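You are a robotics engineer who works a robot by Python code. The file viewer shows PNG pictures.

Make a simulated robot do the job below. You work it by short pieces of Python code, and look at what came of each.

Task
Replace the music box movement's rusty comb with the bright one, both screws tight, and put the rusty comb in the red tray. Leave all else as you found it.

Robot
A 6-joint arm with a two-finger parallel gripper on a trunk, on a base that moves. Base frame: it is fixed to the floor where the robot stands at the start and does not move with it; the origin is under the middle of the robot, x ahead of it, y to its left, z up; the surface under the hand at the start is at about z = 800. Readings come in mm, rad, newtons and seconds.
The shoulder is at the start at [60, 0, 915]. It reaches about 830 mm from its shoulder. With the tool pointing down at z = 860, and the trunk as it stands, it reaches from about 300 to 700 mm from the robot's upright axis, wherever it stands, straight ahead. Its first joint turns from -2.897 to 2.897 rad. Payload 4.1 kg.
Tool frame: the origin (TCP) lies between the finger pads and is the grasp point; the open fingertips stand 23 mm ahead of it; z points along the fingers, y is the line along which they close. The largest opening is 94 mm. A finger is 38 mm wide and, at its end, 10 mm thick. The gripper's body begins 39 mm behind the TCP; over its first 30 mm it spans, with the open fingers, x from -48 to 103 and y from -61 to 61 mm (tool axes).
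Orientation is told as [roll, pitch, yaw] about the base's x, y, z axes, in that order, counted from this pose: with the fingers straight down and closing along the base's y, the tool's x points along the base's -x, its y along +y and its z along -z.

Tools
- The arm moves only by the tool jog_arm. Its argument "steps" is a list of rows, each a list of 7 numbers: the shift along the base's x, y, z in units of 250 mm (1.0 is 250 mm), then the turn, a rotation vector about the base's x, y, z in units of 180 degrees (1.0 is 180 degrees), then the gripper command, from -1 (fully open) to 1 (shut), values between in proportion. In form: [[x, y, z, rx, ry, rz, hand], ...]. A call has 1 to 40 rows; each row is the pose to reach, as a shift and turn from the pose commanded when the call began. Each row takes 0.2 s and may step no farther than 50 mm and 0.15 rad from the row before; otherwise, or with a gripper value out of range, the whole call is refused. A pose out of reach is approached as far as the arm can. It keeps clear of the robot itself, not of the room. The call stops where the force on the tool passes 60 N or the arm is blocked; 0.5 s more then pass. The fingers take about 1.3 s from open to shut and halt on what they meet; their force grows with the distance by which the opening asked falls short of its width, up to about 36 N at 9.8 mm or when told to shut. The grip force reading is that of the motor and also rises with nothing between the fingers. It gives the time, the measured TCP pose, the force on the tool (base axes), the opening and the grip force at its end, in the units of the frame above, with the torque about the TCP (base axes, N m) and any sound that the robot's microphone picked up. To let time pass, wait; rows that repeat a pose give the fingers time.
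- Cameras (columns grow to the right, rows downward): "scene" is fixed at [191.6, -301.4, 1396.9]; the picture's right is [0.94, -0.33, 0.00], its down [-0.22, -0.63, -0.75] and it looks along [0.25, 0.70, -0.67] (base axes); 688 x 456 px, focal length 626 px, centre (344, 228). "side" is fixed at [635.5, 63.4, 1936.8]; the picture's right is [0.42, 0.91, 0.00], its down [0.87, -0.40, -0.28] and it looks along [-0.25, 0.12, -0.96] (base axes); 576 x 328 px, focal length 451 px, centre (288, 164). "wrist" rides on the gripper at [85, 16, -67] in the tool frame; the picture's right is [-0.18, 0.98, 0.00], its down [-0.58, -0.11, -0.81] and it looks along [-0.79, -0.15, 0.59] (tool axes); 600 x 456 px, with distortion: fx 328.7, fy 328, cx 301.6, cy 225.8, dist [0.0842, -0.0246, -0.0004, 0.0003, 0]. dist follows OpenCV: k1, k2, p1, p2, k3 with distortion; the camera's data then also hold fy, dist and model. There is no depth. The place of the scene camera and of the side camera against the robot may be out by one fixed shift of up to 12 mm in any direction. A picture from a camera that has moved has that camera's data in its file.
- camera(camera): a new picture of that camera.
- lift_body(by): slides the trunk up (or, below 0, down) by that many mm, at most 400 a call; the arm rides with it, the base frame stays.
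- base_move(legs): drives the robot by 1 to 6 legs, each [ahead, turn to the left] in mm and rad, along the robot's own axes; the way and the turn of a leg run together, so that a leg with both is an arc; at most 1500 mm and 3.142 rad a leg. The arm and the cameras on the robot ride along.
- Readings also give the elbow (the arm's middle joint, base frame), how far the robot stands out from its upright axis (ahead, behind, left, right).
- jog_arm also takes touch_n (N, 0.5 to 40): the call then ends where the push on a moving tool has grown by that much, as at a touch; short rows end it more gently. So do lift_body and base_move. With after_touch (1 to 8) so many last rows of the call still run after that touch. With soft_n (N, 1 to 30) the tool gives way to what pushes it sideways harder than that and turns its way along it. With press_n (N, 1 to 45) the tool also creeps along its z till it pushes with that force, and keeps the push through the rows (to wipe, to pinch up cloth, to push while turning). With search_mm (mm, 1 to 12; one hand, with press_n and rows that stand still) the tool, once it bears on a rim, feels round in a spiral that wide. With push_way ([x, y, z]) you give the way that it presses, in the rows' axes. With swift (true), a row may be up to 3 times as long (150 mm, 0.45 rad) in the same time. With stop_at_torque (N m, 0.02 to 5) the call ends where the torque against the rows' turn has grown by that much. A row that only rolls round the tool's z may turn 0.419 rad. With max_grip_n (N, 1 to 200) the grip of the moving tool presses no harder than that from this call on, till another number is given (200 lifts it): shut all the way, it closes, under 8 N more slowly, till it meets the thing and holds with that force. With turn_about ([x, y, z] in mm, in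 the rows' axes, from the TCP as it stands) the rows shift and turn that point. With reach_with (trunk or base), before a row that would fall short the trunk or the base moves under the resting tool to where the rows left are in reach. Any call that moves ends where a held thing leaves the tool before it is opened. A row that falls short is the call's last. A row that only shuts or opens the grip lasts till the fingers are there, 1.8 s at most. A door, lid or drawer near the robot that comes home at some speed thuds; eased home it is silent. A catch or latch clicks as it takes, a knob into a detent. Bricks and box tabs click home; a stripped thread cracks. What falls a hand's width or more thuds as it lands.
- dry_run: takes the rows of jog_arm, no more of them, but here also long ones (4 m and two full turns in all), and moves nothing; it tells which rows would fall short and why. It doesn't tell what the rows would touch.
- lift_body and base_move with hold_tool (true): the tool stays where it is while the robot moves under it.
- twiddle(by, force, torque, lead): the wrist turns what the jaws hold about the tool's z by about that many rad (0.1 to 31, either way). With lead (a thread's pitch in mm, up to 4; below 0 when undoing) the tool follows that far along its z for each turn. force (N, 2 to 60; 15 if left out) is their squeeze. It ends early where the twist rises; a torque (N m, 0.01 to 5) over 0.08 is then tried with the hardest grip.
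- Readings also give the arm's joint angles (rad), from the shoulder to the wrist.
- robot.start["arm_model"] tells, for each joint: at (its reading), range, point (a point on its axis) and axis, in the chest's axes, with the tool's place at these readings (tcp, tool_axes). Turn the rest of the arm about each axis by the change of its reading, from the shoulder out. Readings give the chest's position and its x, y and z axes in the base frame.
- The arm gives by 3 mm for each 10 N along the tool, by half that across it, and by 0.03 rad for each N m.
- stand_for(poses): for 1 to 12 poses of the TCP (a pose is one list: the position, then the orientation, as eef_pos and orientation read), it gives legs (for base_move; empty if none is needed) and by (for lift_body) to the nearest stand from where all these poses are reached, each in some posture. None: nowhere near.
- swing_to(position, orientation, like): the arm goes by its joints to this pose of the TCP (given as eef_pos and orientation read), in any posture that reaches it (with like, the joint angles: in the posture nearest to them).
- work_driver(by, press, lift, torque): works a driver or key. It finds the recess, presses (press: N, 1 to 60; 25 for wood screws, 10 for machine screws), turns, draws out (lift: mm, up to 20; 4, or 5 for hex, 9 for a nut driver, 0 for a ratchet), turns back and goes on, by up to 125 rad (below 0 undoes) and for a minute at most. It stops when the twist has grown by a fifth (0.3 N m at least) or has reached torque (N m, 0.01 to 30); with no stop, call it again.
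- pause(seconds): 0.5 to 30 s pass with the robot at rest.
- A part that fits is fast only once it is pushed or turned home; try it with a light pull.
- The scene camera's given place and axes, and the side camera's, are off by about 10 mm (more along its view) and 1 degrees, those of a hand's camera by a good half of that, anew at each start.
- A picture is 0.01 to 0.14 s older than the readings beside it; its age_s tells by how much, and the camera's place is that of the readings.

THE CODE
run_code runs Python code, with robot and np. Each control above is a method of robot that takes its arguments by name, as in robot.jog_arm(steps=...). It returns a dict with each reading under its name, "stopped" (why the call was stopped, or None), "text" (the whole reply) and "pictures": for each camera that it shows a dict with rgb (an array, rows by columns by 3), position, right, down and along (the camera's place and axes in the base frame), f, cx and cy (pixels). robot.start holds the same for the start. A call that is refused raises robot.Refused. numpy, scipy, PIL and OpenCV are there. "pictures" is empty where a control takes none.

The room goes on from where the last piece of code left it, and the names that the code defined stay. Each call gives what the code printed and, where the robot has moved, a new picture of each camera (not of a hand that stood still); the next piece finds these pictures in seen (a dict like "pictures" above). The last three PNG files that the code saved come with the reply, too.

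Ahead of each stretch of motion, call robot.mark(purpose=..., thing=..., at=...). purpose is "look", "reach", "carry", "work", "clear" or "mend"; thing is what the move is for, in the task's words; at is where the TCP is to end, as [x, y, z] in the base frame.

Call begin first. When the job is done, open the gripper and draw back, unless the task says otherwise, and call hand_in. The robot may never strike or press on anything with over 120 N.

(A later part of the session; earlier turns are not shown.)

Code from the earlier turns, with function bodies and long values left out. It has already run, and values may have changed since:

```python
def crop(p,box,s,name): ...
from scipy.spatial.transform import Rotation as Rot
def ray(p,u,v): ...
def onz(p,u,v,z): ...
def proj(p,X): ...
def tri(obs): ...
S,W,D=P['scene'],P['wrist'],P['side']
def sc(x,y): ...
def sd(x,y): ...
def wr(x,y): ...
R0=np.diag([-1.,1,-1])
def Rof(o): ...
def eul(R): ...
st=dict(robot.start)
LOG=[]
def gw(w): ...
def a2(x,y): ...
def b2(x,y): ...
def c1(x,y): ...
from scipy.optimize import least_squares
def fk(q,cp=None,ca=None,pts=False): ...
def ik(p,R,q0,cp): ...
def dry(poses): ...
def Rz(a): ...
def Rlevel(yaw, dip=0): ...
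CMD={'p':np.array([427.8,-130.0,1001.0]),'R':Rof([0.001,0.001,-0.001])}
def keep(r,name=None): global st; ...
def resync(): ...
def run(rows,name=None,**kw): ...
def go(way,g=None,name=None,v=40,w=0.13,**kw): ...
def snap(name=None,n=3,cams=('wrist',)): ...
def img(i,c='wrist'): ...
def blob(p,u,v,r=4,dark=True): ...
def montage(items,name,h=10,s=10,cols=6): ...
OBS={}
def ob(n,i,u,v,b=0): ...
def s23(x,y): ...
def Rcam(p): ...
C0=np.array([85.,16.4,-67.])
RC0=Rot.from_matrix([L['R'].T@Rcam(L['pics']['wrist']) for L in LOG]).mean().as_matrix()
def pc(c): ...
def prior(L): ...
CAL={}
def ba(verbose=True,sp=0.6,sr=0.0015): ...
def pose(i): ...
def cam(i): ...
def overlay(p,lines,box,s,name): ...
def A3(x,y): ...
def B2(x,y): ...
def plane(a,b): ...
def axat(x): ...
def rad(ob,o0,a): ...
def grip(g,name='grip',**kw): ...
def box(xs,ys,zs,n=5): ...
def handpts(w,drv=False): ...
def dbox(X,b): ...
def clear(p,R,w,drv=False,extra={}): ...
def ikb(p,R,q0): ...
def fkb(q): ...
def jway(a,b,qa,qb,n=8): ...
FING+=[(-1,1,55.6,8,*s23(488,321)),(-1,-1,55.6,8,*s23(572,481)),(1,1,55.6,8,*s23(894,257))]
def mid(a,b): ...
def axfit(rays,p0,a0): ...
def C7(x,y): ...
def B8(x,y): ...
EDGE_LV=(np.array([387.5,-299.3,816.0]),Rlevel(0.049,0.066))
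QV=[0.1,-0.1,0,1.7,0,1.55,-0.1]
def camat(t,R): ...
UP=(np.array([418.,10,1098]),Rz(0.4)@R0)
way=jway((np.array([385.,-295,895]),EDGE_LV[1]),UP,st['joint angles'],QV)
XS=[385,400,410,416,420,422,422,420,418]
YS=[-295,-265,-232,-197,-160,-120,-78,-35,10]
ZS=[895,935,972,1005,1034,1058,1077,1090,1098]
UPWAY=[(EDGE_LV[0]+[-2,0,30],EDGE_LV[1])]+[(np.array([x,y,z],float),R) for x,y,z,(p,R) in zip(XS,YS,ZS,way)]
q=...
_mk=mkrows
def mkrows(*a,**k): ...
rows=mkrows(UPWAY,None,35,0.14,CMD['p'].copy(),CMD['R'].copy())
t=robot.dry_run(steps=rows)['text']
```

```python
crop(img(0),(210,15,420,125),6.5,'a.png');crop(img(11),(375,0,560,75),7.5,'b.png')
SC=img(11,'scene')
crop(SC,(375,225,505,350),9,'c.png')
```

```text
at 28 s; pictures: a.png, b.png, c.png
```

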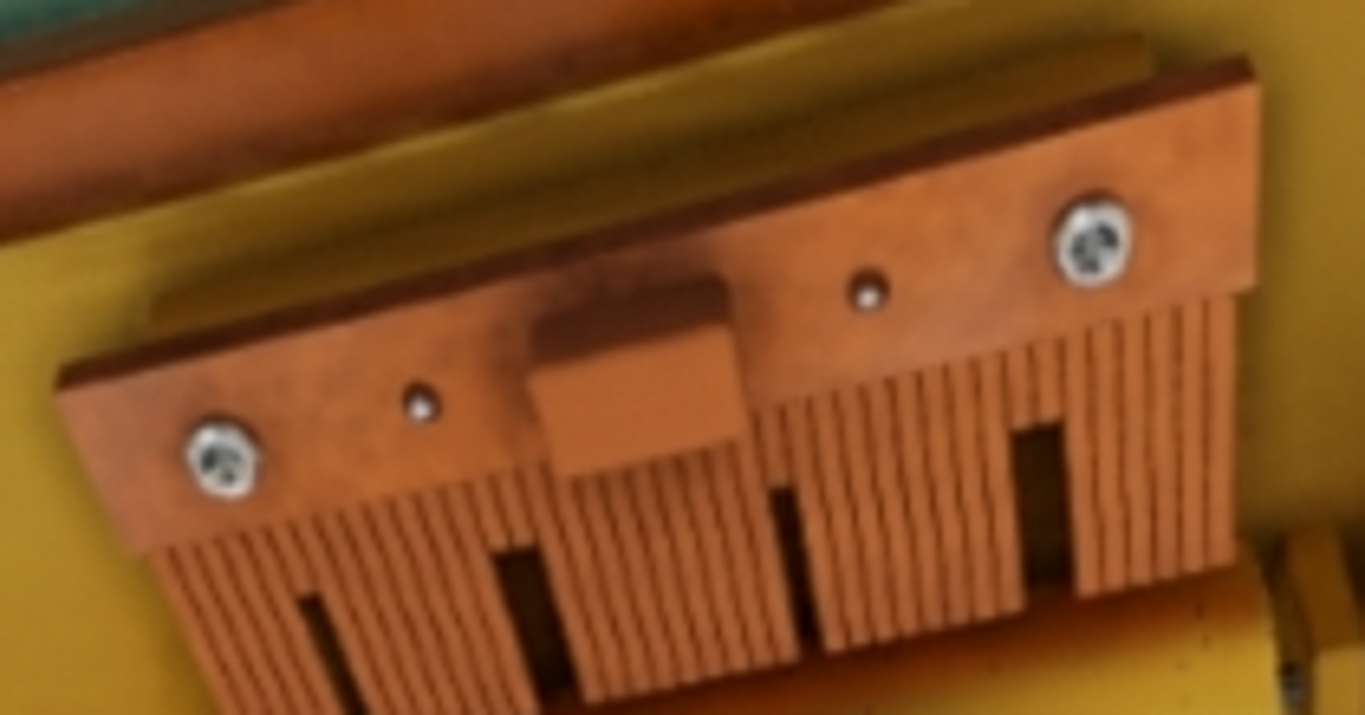

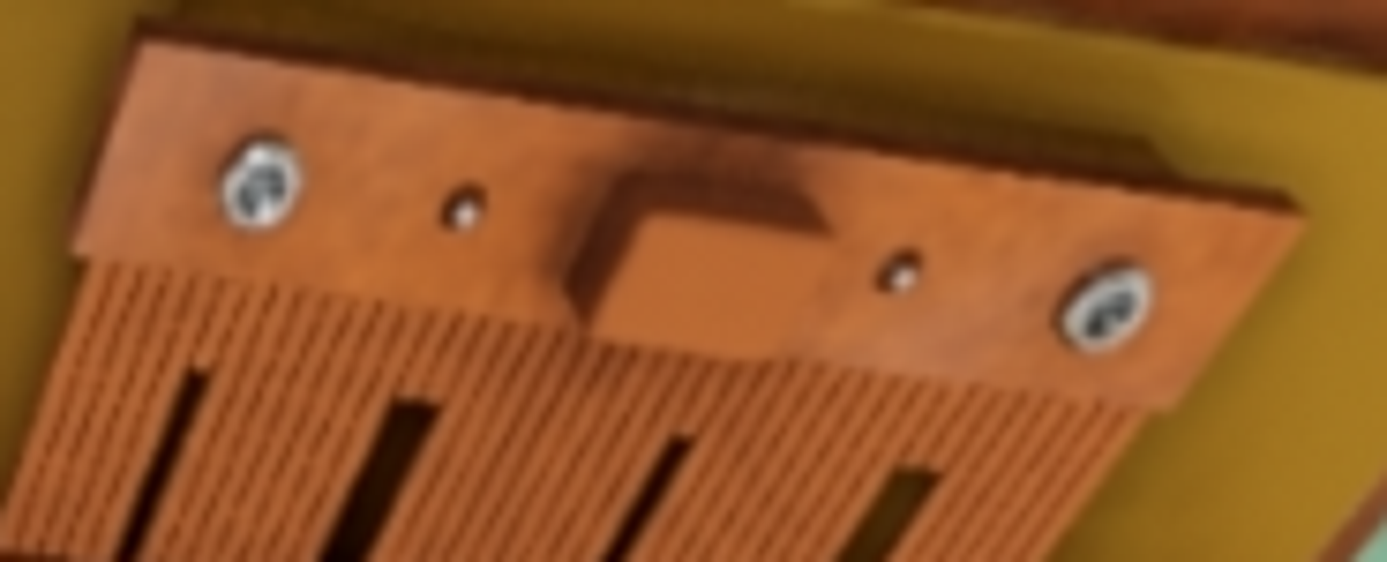

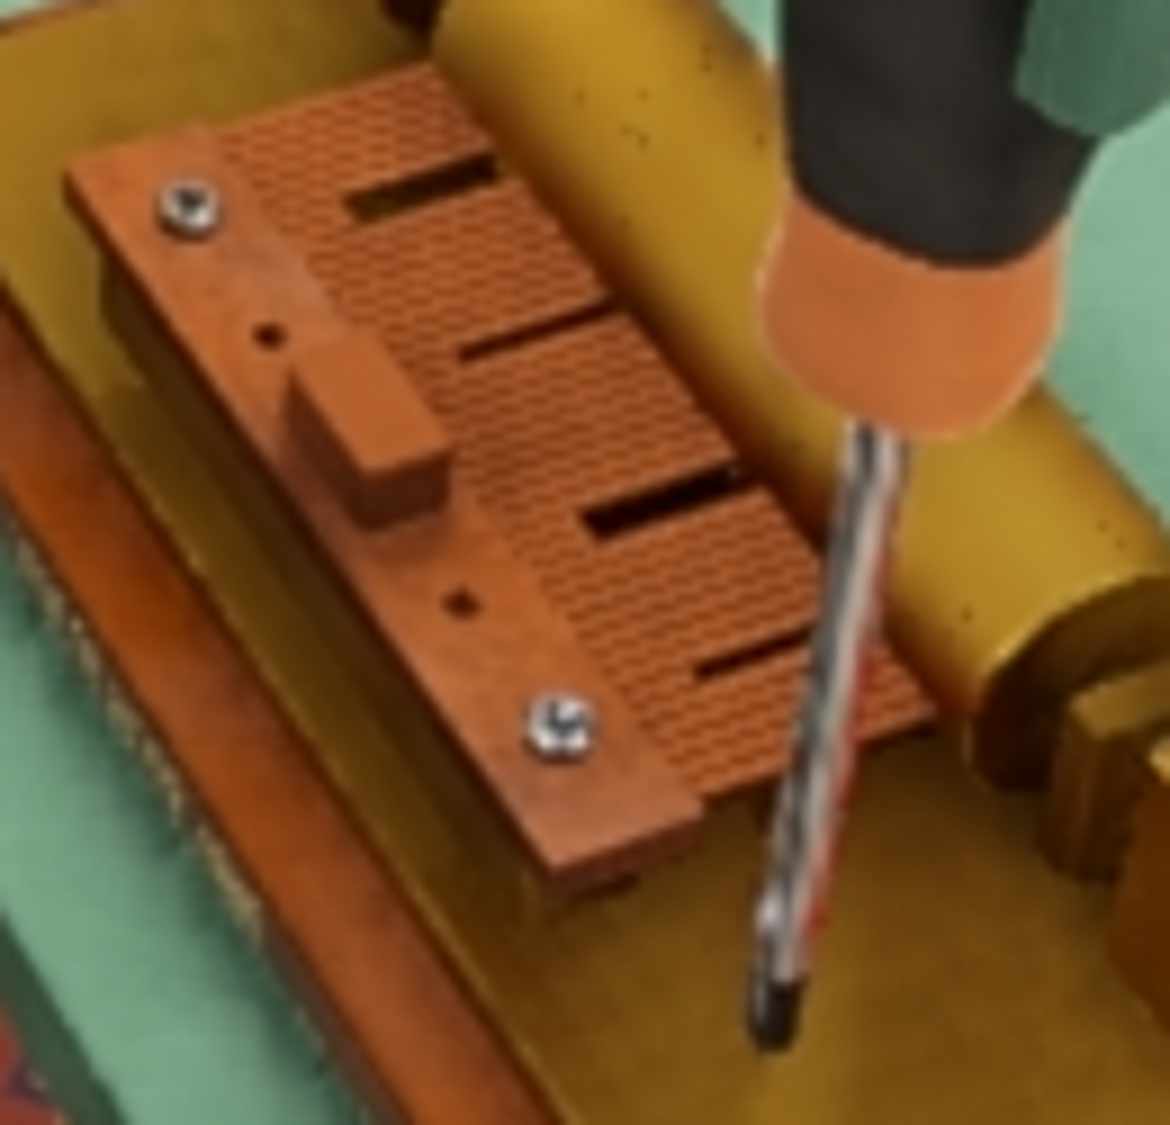

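```python
def cz(x0,y0,s):return lambda x,y:(x0+x/s-.5,y0+y/s-.5)
f0=cz(210,15,6.5);f11=cz(375,0,7.5);fs=cz(375,225,9);fs2=cz(330,170,3.5);g11=cz(300,0,4.5)
SOBS={}
for n,(a,b,c) in dict(sB=((223,463),(261,188),(561,719)),sA=((1093,247),(1108,311),(189,202)),pB=((420,402),(463,208),(461,604)),pA=((868,290),(899,272),(269,335)),
  c1=((55,392),(141,40),(554,871)),c2=((1259,81),(1309,216),(66,168)),c3=((132,553),(73,255),(706,811)),c4=((1254,288),(1172,412),(201,121)),
  k1=((528,373),(645,211),(364,473)),k2=((730,322),(836,236),(289,360)),k3=((562,479),(590,339),(452,447)),g1=((1011,432),(893,466),(358,226)),g2=((492,553),(391,398),(601,543))).items():
    ob(n,0,*f0(*a));ob(n,11,*f11(*b));SOBS[n]=fs(*c)
ob('b1',11,*proj(cam(11),CAL['X']['b1']),3.5);ob('b2',11,*proj(cam(11),CAL['X']['b2']),3.5)
ob('nhA',0,*c1(1266,366)[1:],3);ob('npA',0,*c1(1190,382)[1:],2.5)
SOBS['nhA']=blob(SC,*fs2(1092,490),4);SOBS['npA']=blob(SC,*fs2(1153,541),3)
SOBS['mb']=fs2(791,617);SOBS['mp']=fs2(737,584)
ob('mp2',0,*s23(372,151));SOBS['mp2']=fs2(429,704)
ob('mp3',11,*g11(1338,72));SOBS['mp3']=fs2(106,222)
ob('rk',0,*s23(958,568));ob('rk',11,422.5,218);SOBS['rk']=fs2(817,33)
ob('wb',11,43,195.5)
def ba(verbose=True,sp=0.6,sr=0.0015):
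    names=sorted({n for n,i in OBS if sum(1 for m,j in OBS if m==n)+(n in SOBS)>1});views=sorted({i for n,i in OBS if n in names})
    pr={i:prior(LOG[i]) for i in views}
    X0=[CAL['X'][n] if n in CAL.get('X',{}) else tri([(cam(i),*uv) for (m,i),uv in OBS.items() if m==n]+([(CAL.get('S',S),*SOBS[n])] if n in SOBS else []))[0] for n in names]
    keys=[k for k in OBS if k[0] in names];uv=np.array([OBS[k] for k in keys]);ni=[names.index(k[0]) for k in keys];vi=[views.index(k[1]) for k in keys]
    sk=[n for n in SOBS if n in names];suv=np.array([SOBS[n] for n in sk]);si=[names.index(n) for n in sk];RS0=Rcam(S)
    P0=np.array([pr[i][0] for i in views]);RR0=np.array([pr[i][1] for i in views]);F=np.array(FING);nv=15+6*len(views)
    def un(x):
        C=C0+x[:3];RC=RC0@Rot.from_rotvec(x[3:6]/100).as_matrix();V=x[15:nv].reshape(-1,6)
        return C,RC,x[6:9],V,P0+V[:,:3]*sp,Rot.from_rotvec(V[:,3:]*sr).as_matrix()@RR0,x[nv:].reshape(-1,3),S['position']+x[9:12],RS0@Rot.from_rotvec(x[12:15]/100).as_matrix()
    def res(x,det=False):
        C,RC,f,V,Pp,Rr,X,ps,RS=un(x)
        t=np.einsum('kji,kj->ki',Rr[vi],X[ni]-Pp[vi]);e=pc((t-C)@RC)-uv
        c=(X[si]-ps)@RS;es=c[:,:2]/c[:,2:]*S['f']+[S['cx']-.5,S['cy']-.5]-suv
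        ft=np.stack([F[:,1]*(18.5+f[0]),F[:,0]*(F[:,2]/2+0.5+f[1]),np.full(len(F),22.6+f[2])],1);ef=pc((ft-C)@RC)-F[:,4:6]
        if det:return e,ef,es
        ef=ef.copy();ef[(F[:,0]==1)&(F[:,1]==-1),1]*=0.25
        return np.r_[e.ravel()/0.35,es.ravel()/0.4,ef.ravel()/0.7,x[:3]/5,x[3:6]/0.8,f/np.array([1,1,.6]),x[9:12]/14,x[12:15]/1.5,V.ravel()]
    s=least_squares(res,np.r_[np.zeros(nv),np.ravel(X0)]);s=least_squares(res,s.x,loss='soft_l1',f_scale=1.5,max_nfev=30)
    C,RC,f,V,Pp,Rr,X,ps,RS=un(s.x);cov=np.sqrt(np.diag(np.linalg.pinv(s.jac.T@s.jac)))
    SS=dict(S);SS.update(position=ps,right=RS[:,0],down=RS[:,1],along=RS[:,2],cx=S['cx']-.5,cy=S['cy']-.5)
    CAL.update(C=C,RC=RC,X=dict(zip(names,X)),V={i:(Pp[k],Rr[k]) for k,i in enumerate(views)},S=SS)
    e,ef,es=res(s.x,True)
    print('C',C,'+-',cov[:3],'rot',s.x[3:6],'+-',cov[3:6],'f',f,'scene',s.x[9:15],'rms',e.std().round(2),ef.std().round(2),es.std().round(2))
    print('big',[(k,e[j].round(1).tolist()) for j,k in enumerate(keys) if np.abs(e[j]).max()>.9],[(k,es[j].round(1).tolist()) for j,k in enumerate(sk) if np.abs(es[j]).max()>.9])
    if verbose:
        for k,n in enumerate(names):
            if verbose is True or n in verbose:print(n,X[k],'+-',cov[nv+3*k:][:3])
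def scam(i):return {**CAL['S'],'rgb':img(i,'scene')['rgb']}
ba()
t,R=pose(11);print(t,CMD['p'],Rot.from_matrix(R@CMD['R'].T).as_rotvec()*1000)
o,d=ray(scam(11),*fs(771,1051));X=t+185*R[:,2];print('tip pred',X,'nearest on ray',o+d*((X-o)@d),d)
montage([(n,SC,*uv) for n,uv in SOBS.items() if n in('mb','mp','mp2','mp3','rk','nhA','npA')]+[(n+str(i),img(i),*uv) for (n,i),uv in OBS.items() if n in('rk','mp2','mp3') or (i==11 and n in('b1','b2','wb'))],'a.png')
```

```text
C [ 82.93  14.43 -64.53] +- [0.71 0.21 0.95] rot [-0.14 -0.34 -0.34] +- [0.14 0.12 0.15] f [-0.15  0.08  0.39] scene [  6.71  -9.76 -21.84   2.06  -1.07   0.51] rms 0.63 0.32 0.28
big [(('rk', 11), [-3.2, 7.8])] [('rk', [-1.0, -0.1])]
b1 [ 666.24 -143.58  813.48] +- [2.23 0.63 2.15]
b2 [ 681.7  -168.83  813.73] +- [2.46 0.76 2.25]
bc1 [ 700.1  -172.55  816.46] +- [5.93 1.19 4.68]
c1 [440.19  91.06 844.61] +- [0.9  0.55 1.31]
c2 [431.82 231.87 844.84] +- [1.02 0.8  1.65]
c3 [461.73  92.68 845.48] +- [0.92 0.55 1.3 ]
c4 [453.28 232.65 846.38] +- [1.06 0.8  1.6 ]
dhole [ 503.77 -302.57  830.32] +- [0.95 0.48 1.27]
dhole2 [ 379.26 -297.32  831.43] +- [1.88 0.42 1.86]
dtip [ 693.8  -273.24  803.12] +- [1.4  0.6  1.28]
g1 [465.68 204.93 845.53] +- [1.05 0.71 1.52]
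g2 [469.71 138.56 845.47] +- [0.97 0.58 1.36]
k1 [440.73 149.91 857.74] +- [0.94 0.58 1.39]
k2 [439.81 173.31 856.65] +- [0.96 0.62 1.44]
k3 [453.79 151.34 858.12] +- [0.96 0.58 1.39]
l1 [ 452.35 -168.3   820.85] +- [0.85 0.45 0.99]
l2 [ 452.07 -168.16  805.  ] +- [0.86 0.46 1.02]
l3 [448.08 -97.57 804.43] +- [0.88 0.56 1.07]
l4 [448.77 -97.28 820.36] +- [0.87 0.55 1.05]
mb [564.33  35.72 815.07] +- [1.94 1.58 2.61]
mp [548.18  45.46 825.97] +- [1.77 1.64 2.46]
mp2 [436.36  39.46 822.11] +- [0.92 0.61 1.3 ]
mp3 [420.99 280.42 824.66] +- [1.48 3.72 4.24]
nc [748.12 -69.97 823.77] +- [1.54 0.66 1.36]
nhA [681.25  41.01 825.19] +- [1.45 0.8  1.45]
nhB [701.27 -62.49 823.33] +- [1.34 0.69 1.26]
npA [685.84  16.74 824.92] +- [1.46 0.83 1.45]
npB [696.97 -37.69 823.48] +- [1.16 0.63 1.18]
pA [445.05 189.15 845.99] +- [0.99 0.66 1.48]
pB [448.11 134.73 846.31] +- [0.94 0.57 1.37]
rk [719.12 265.95 849.6 ] +- [2.93 1.16 2.23]
s0 [805.82 -84.63  -7.38] +- [30.01 13.19 54.68]
s1 [888.48  48.4  -12.8 ] +- [42.52 25.75 66.89]
s2 [ 770.66 -198.52   -6.57] +- [24.74  5.69 48.42]
s6 [ 729.28 -785.5   -11.2 ] +- [15.78 17.79 34.  ]
s7 [ 854.44 -775.99   -6.67] +- [21.56 18.45 35.74]
sA [443.46 214.16 849.26] +- [1.01 0.73 1.54]
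sB [449.56 109.57 849.51] +- [0.92 0.55 1.32]
wb [ 830.22 -327.7   799.64] +- [2.28 0.94 1.55]
[ 419.23    9.13 1098.31] [ 418.   10. 1098.] [ 7.93 -2.59  0.52]
tip pred [419.71  10.59 913.32] nearest on ray [419.87   9.57 912.68] [ 0.37  0.53 -0.76]
at 28 s; pictures: a.png
```

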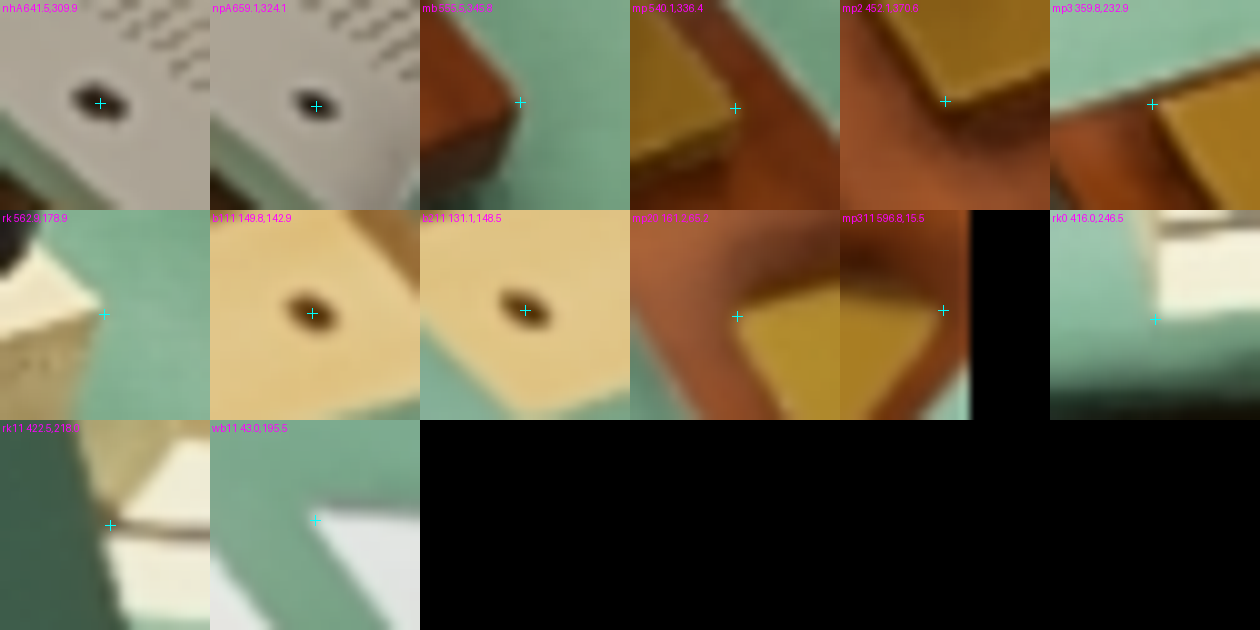

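```python
del OBS[('rk',11)];SOBS['rk']=(562.8,177.8);OBS[('wb',11)]=(42.4,194.7)
ba(['sA','sB','pA','pB'])
def tcam(i=-1):
    p=dict(img(i));M=CAL['RC'];p.update(position=CAL['C'],right=M[:,0],down=M[:,1],along=M[:,2]);return p
def onx(p,u,v,x=0):
    o,d=ray(p,u,v);return o+d*(x-o[0])/d[0]
print('shaft in tool',onx(tcam(10),*cz(100,0,3)(626,3)),onx(tcam(10),*cz(100,0,3)(624,165)))
TIP=np.array([0,-0.5,185.5])
RB=Rz(0.3)@R0
tgt=CAL['X']['sB']+[0,0,7]-RB@TIP
go([([440,80,1080],RB),(tgt+[0,0,14],RB),(tgt,RB)],name='over B',v=22)
snap('over B',3,('wrist','scene','side'))
def tipcheck(n,i=-1,name='a.png'):
    t,R=pose(i);X=t+R@TIP;s=CAL['X'][n] if isinstance(n,str) else n
    print('pose',t,'lean mrad',R[:2,2]*1000,'tip',X,'tip-screw',X-s)
    u,v=proj(scam(i),s).astype(int);overlay(scam(i),[[X],[s]],(u-25,v-35,u+25,v+15),16,name);print('box',u-25,v-35)
tipcheck('sB')
```

```text
C [ 82.57  14.4  -64.18] +- [0.68 0.2  0.93] rot [-0.11 -0.36 -0.33] +- [0.14 0.12 0.15] f [-0.23 -0.06  0.42] scene [  3.88  -3.78 -10.74   0.73  -0.5    1.15] rms 0.1 0.3 0.22
big [] []
pA [444.55 188.76 847.21] +- [0.95 0.66 1.47]
pB [447.6  134.64 847.46] +- [0.9  0.57 1.35]
sA [442.95 213.63 850.52] +- [0.97 0.73 1.53]
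sB [449.06 109.61 850.62] +- [0.89 0.54 1.3 ]
shaft in tool [  0.     1.43 163.46] [  0.     0.75 102.34]
over B t 30.0 pos [449.2, 108.9, 1043.0] ori [0.001, -0.007, 0.3] cmd [ 448.91  110.08 1043.12] fk [ 458.57  107.6  1037.63] F [0.3, -1.1, 0.3] M [0.0, 0.03, -0.02] w 32.3 ff 36.4 stop None
snap over B 12 cam in tool [ 83.62  16.55 -66.97]
pose [ 449.55  109.51 1043.07] lean mrad [7.04 2.59] tip [451.01 109.52 857.57] tip-screw [ 1.95 -0.09  6.95]
box 411 269
at 30 s; pictures: scene, wrist, side, a.png
```

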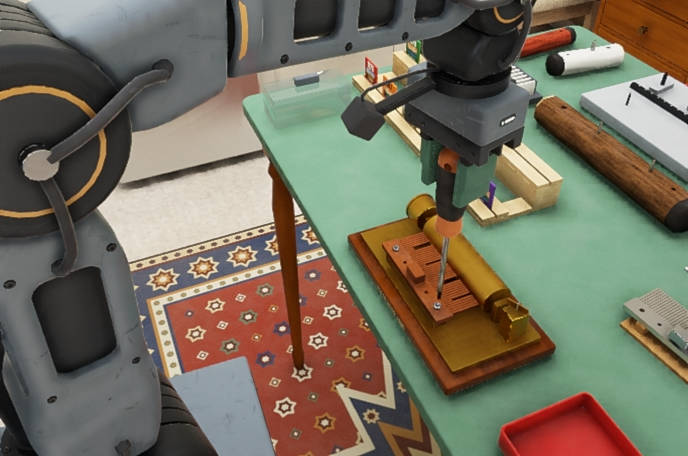

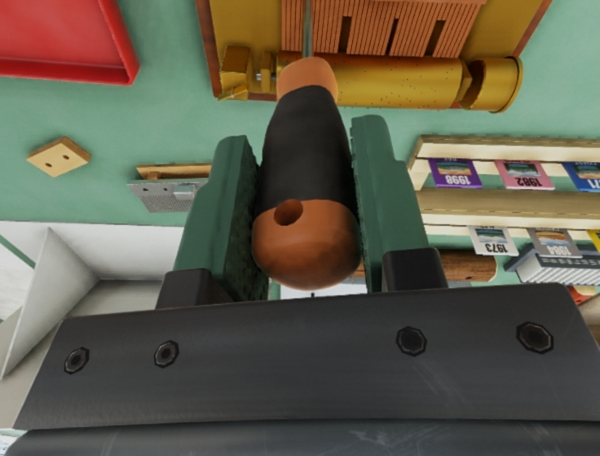

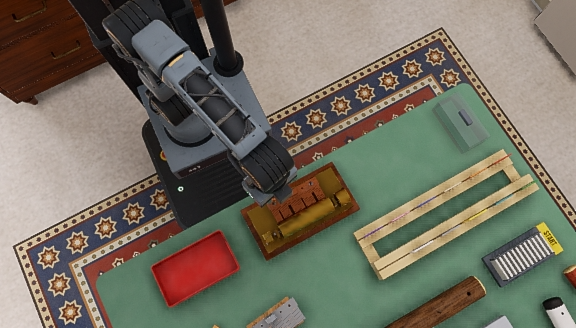

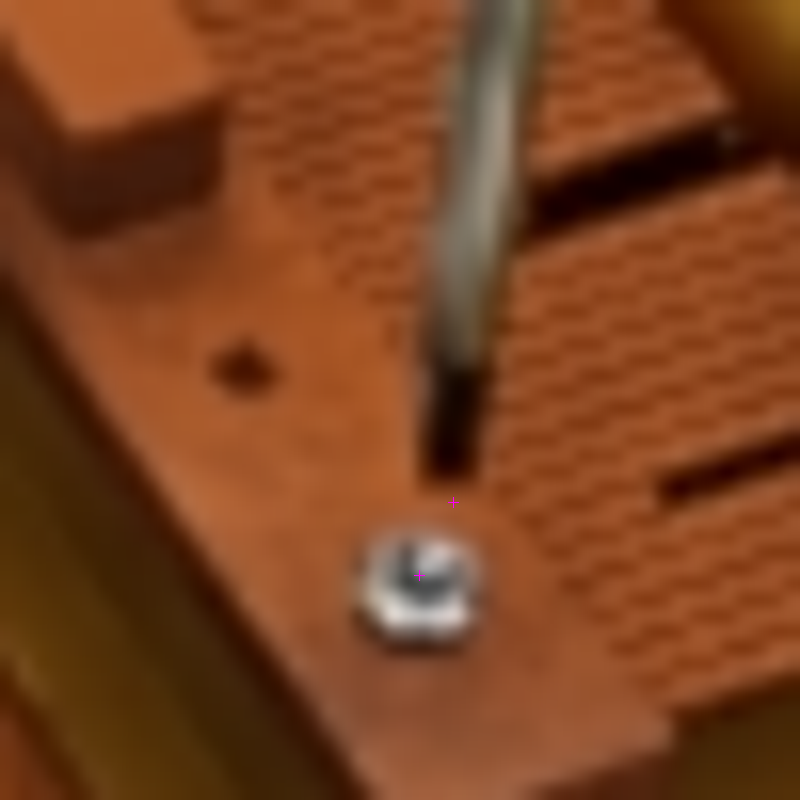

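```python
def auto(i,names,r=3.5):
    i=i%len(LOG);its=[]
    for n in names:
        uv=proj(cam(i),CAL['X'][n]);ob(n,i,*uv,r);its.append((n,img(i),*OBS[(n,i)]));print(n,np.array(OBS[(n,i)])-uv,end=' ')
    return its
its=auto(12,['b1','b2','nhB','npB'],3)
its+=[(n,img(12),*proj(cam(12),CAL['X'][n])) for n in('g1','g2','mb','mp','rk')]
montage(its,'a.png')
crop(img(12),(270,0,470,70),7,'b.png')
```

```text
b1 [0.12 0.22] b2 [0.2  0.12] nhB [-0.26  0.08] npB [-0.09  0.22]
at 30 s; pictures: a.png, b.png
```

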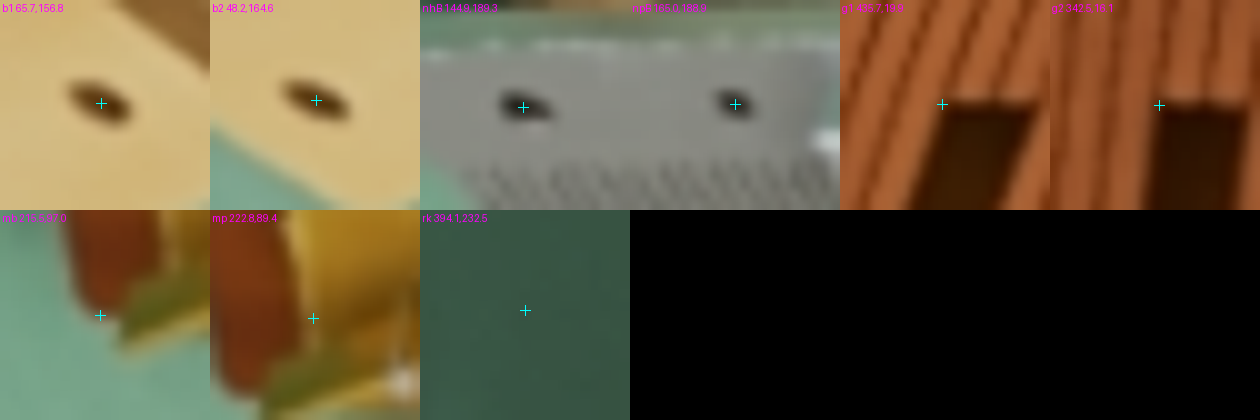

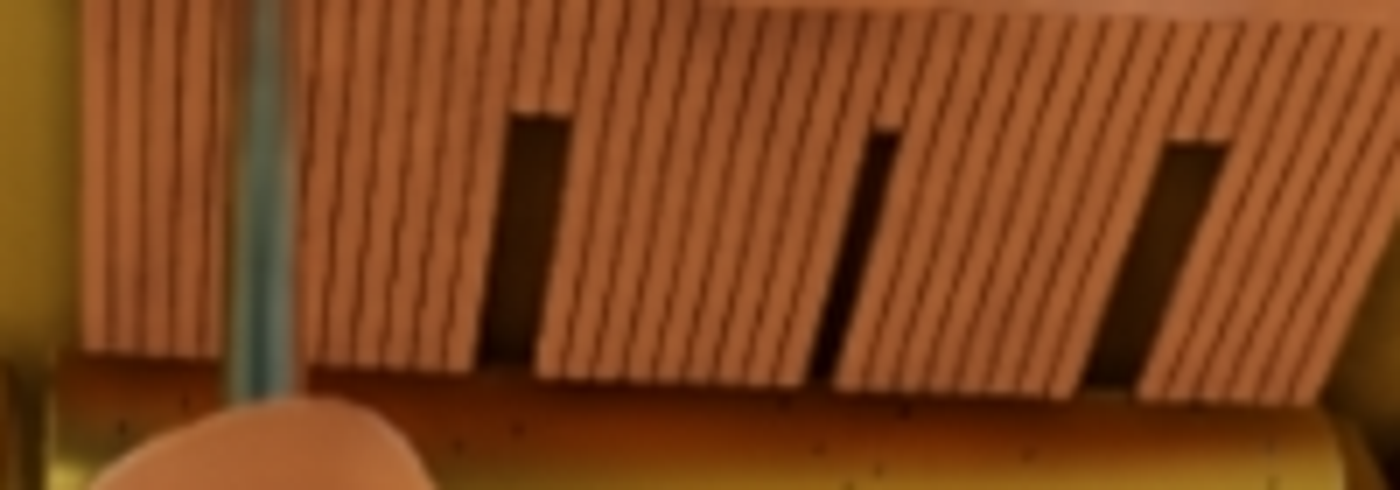

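```python
f12=cz(270,0,7)
ob('g2',12,*f12(510,113));ob('g1',12,*f12(1165,140))
ba(['sA','sB','b1','b2'])
def tipfit(views,shaft,zp=185.5):
    o,n=plane((tcam(),*shaft[0]),(tcam(),*shaft[1]))
    def f(x):
        r=[(x-o)@n/0.3,(x[2]-zp)/1.5]
        for i,uv in views:
            t,R=pose(i);r+=list((proj(CAL['S'],t+R@x)-uv)/0.5)
        return r
    s=least_squares(f,[0,0,185.]);print('tip',s.x,s.fun);return s.x
TIP=tipfit([(11,fs(771,1049)),(12,cz(411,269,16)(447,481))],[f12(272,2),f12(266,395)])
tipcheck('sB')
```

```text
C [ 82.54  14.38 -64.12] +- [0.67 0.2  0.92] rot [-0.12 -0.36 -0.31] +- [0.14 0.12 0.13] f [-0.24 -0.08  0.44] scene [ 3.82 -3.67 -9.94  0.66 -0.51  1.17] rms 0.1 0.31 0.22
big [] []
b1 [ 669.49 -144.13  810.32] +- [1.36 0.58 1.38]
b2 [ 685.29 -169.67  810.35] +- [1.47 0.64 1.43]
sA [442.81 213.56 850.71] +- [0.91 0.68 1.49]
sB [448.96 109.61 850.75] +- [0.85 0.48 1.27]
tip [ -1.45   1.49 186.22] [ 0.27  0.48 -0.61 -0.66  0.42  0.39]
pose [ 449.72  109.55 1042.97] lean mrad [6.91 2.79] tip [451.95 111.92 856.76] tip-screw [2.99 2.31 6.02]
box 411 269
at 30 s; pictures: a.png
```

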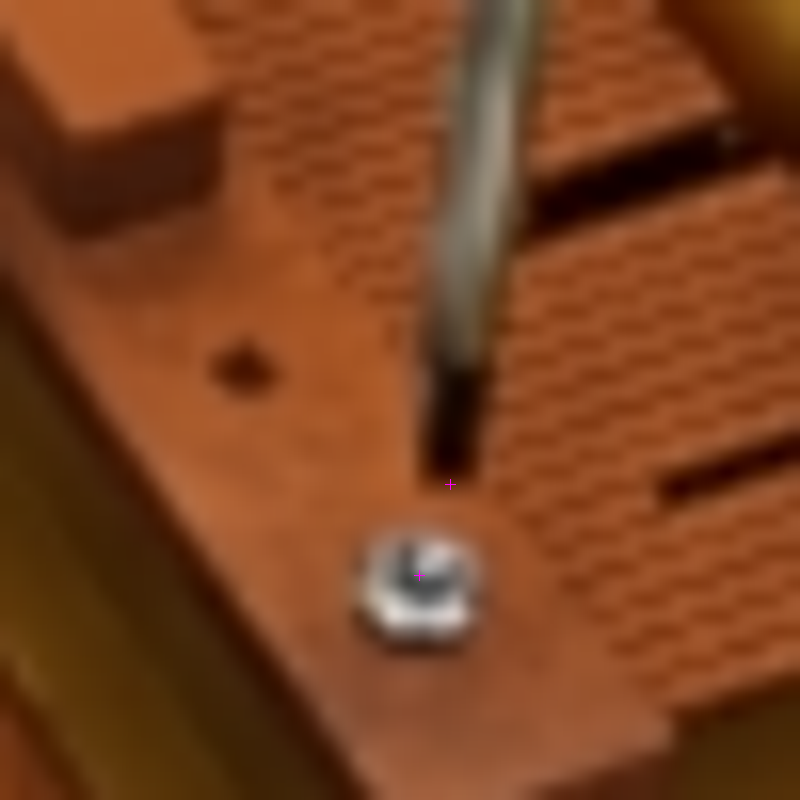

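```python
def centre(n,h=5,i=-1,name='centre',gain=1.0):
    t,R=pose(i);s=CAL['X'][n] if isinstance(n,str) else n
    z=R[:,2];rv=np.cross(z,[0,0,-1]);dR=Rot.from_rotvec(rv).as_matrix()
    d=s+[0,0,h]-(t+dR@R@TIP);print('shift',d,'turn',rv*1000)
    return go([(CMD['p']+d*gain,dR@CMD['R'])],name=name)
centre('sB');snap('over B2',3,('wrist','scene'))
montage(auto(-1,['b1','b2','nhB','npB'],3),'b.png');tipcheck('sB')
```

```text
shift [-1.7  -1.79 -1.  ] turn [-2.79  6.91  0.  ]
centre t 30.6 pos [448.6, 108.0, 1040.7] ori [-0.005, 0.004, 0.298] cmd [ 447.21  108.29 1042.13] fk [ 456.52  105.88 1036.37] F [-0.3, 0.0, 0.0] M [-0.02, 0.0, -0.02] w 32.3 ff 36.1 stop None
snap over B2 13 cam in tool [ 86.72  16.9  -68.74]
b1 [-0.74 -0.86] b2 [-0.57 -0.85] nhB [-0.3  -0.65] npB [-0.41 -0.71] pose [ 447.5   108.26 1041.72] lean mrad [-3.19 -3.88] tip [447.85 109.39 855.49] tip-screw [-1.11 -0.22  4.74]
box 411 269
at 31 s; pictures: scene, wrist, side, b.png, a.png
```

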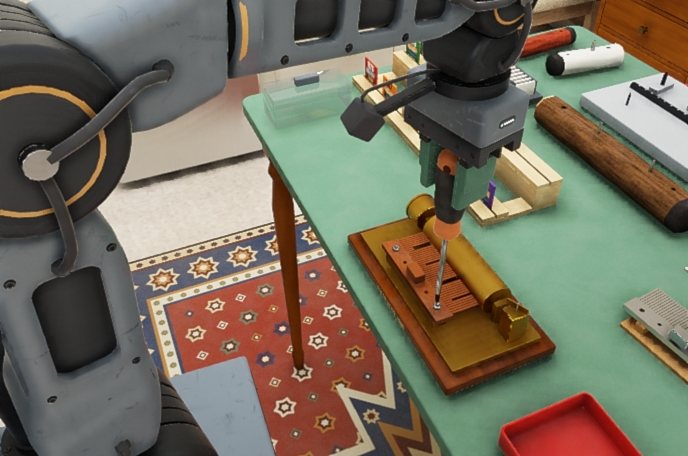

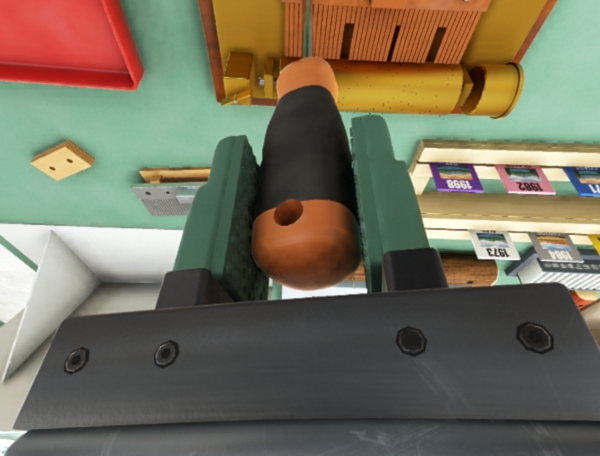

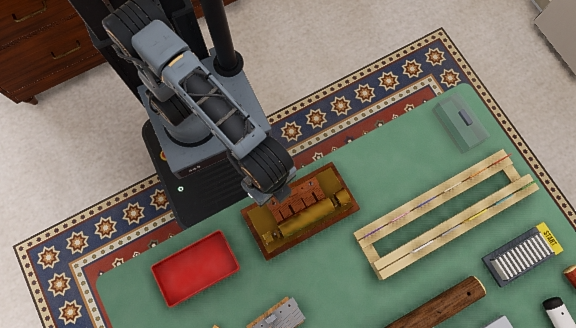

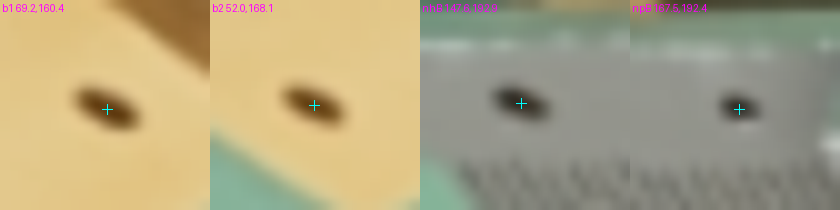

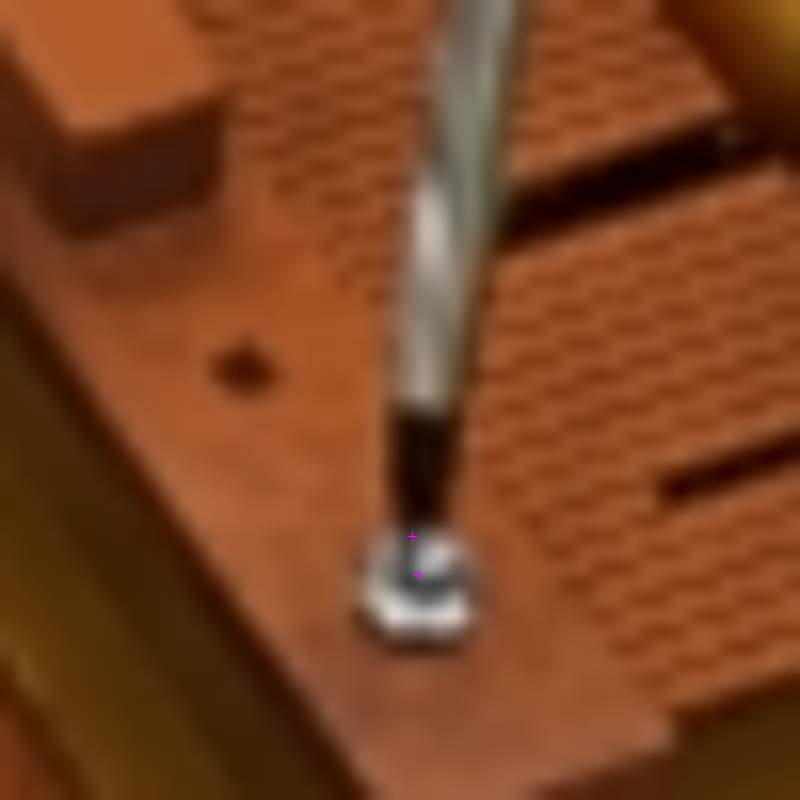

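```python
robot.mark(purpose='work',thing='screw',at=[447.5,108.3,1038])
r=robot.work_driver(by=-25,press=10,lift=4);keep(r,'undo B');resync();print(r['joint angles'])
snap('after B',3,('wrist','scene'));tipcheck('sB')
```

```text
undo B t 86.1 pos [447.1, 108.1, 1039.6] ori [-0.001, -0.005, 2.529] cmd [ 447.21  108.29 1042.13] fk [ 455.82  107.26 1034.98] F [1.4, -0.2, -0.1] M [0.02, 0.01, 0.01] w 32.3 ff 36.5 stop None
    turned: -12.374
[-0.311, -0.066, 0.0, 1.791, 0.005, 1.426, -2.22]
snap after B 14 cam in tool [ 83.51  13.49 -67.43]
pose [ 447.15  109.03 1039.7 ] lean mrad [-3.11  2.91] tip [444.53 109.18 853.48] tip-screw [-4.43 -0.42  2.74]
box 411 269
at 86 s; pictures: scene, wrist, side, a.png
```

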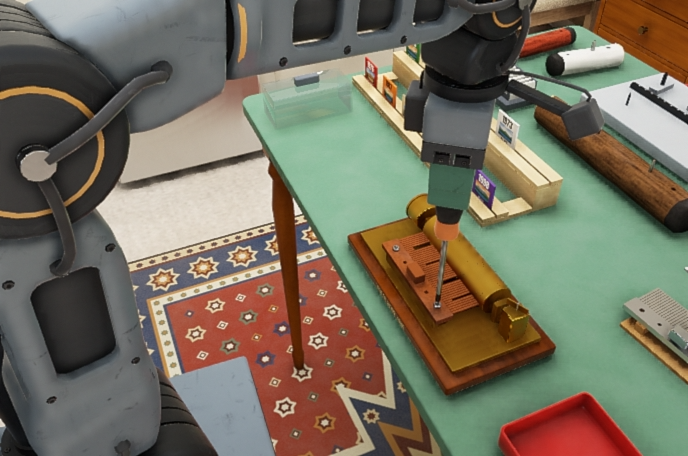

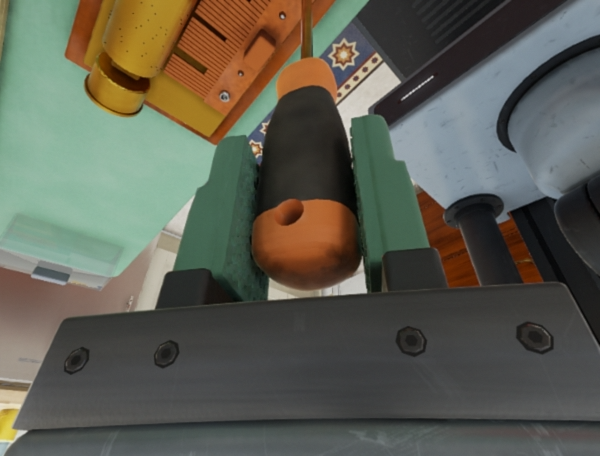

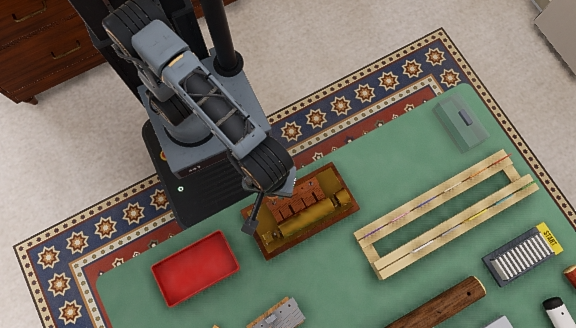

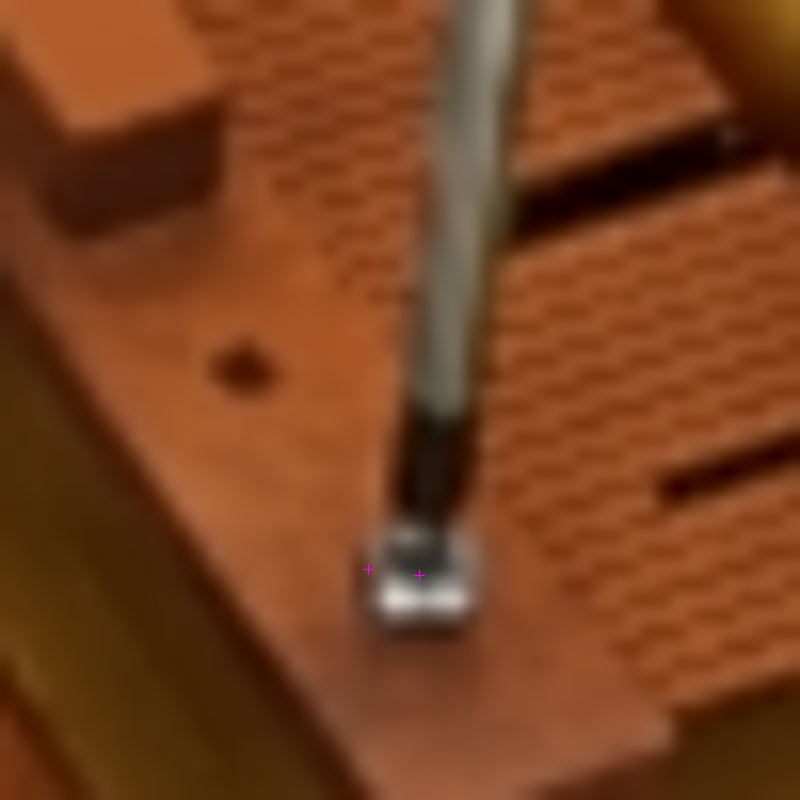

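```python
print(r['text'])
overlay(cam(14),[[CAL['X'][n]] for n in('sA','pA','pB','c2','c4','g1','g2','k1','k2','k3','mp3')],(150,0,330,150),7,'a.png')
a=img(13)['rgb'][0:300,240:370];b=img(14)['rgb'][0:300,240:370];crop(np.hstack([a,b]),(0,0,260,300),4,'b.png')
```

```text
time_s: 86.1
eef_pos: [447.1, 108.1, 1039.6]
orientation: [-0.001, -0.005, 2.529]
ft_force: [1.4, -0.2, -0.1]
moment: [0.02, 0.01, 0.01]
grip_width: 32.3
finger_force: 36.5
joint angles: [-0.311, -0.066, 0.0, 1.791, 0.005, 1.426, -2.22]
elbow: [135.6, 2.9, 1229.7]
trunk travel left (down, up): [-345.0, 245.0]
robot x, y, heading: [58.0, -1.8, -0.003]
stands out: [476.0, 257.0, 290.0, 268.0]
chest position: [53.5, -1.3, 915.5]
chest axes: [[1.0, 0.0, 0.0076], [0.0, 1.0, -0.0001], [-0.0076, 0.0001, 1.0]]
turned: -12.374
at 86 s; pictures: a.png, b.png
```

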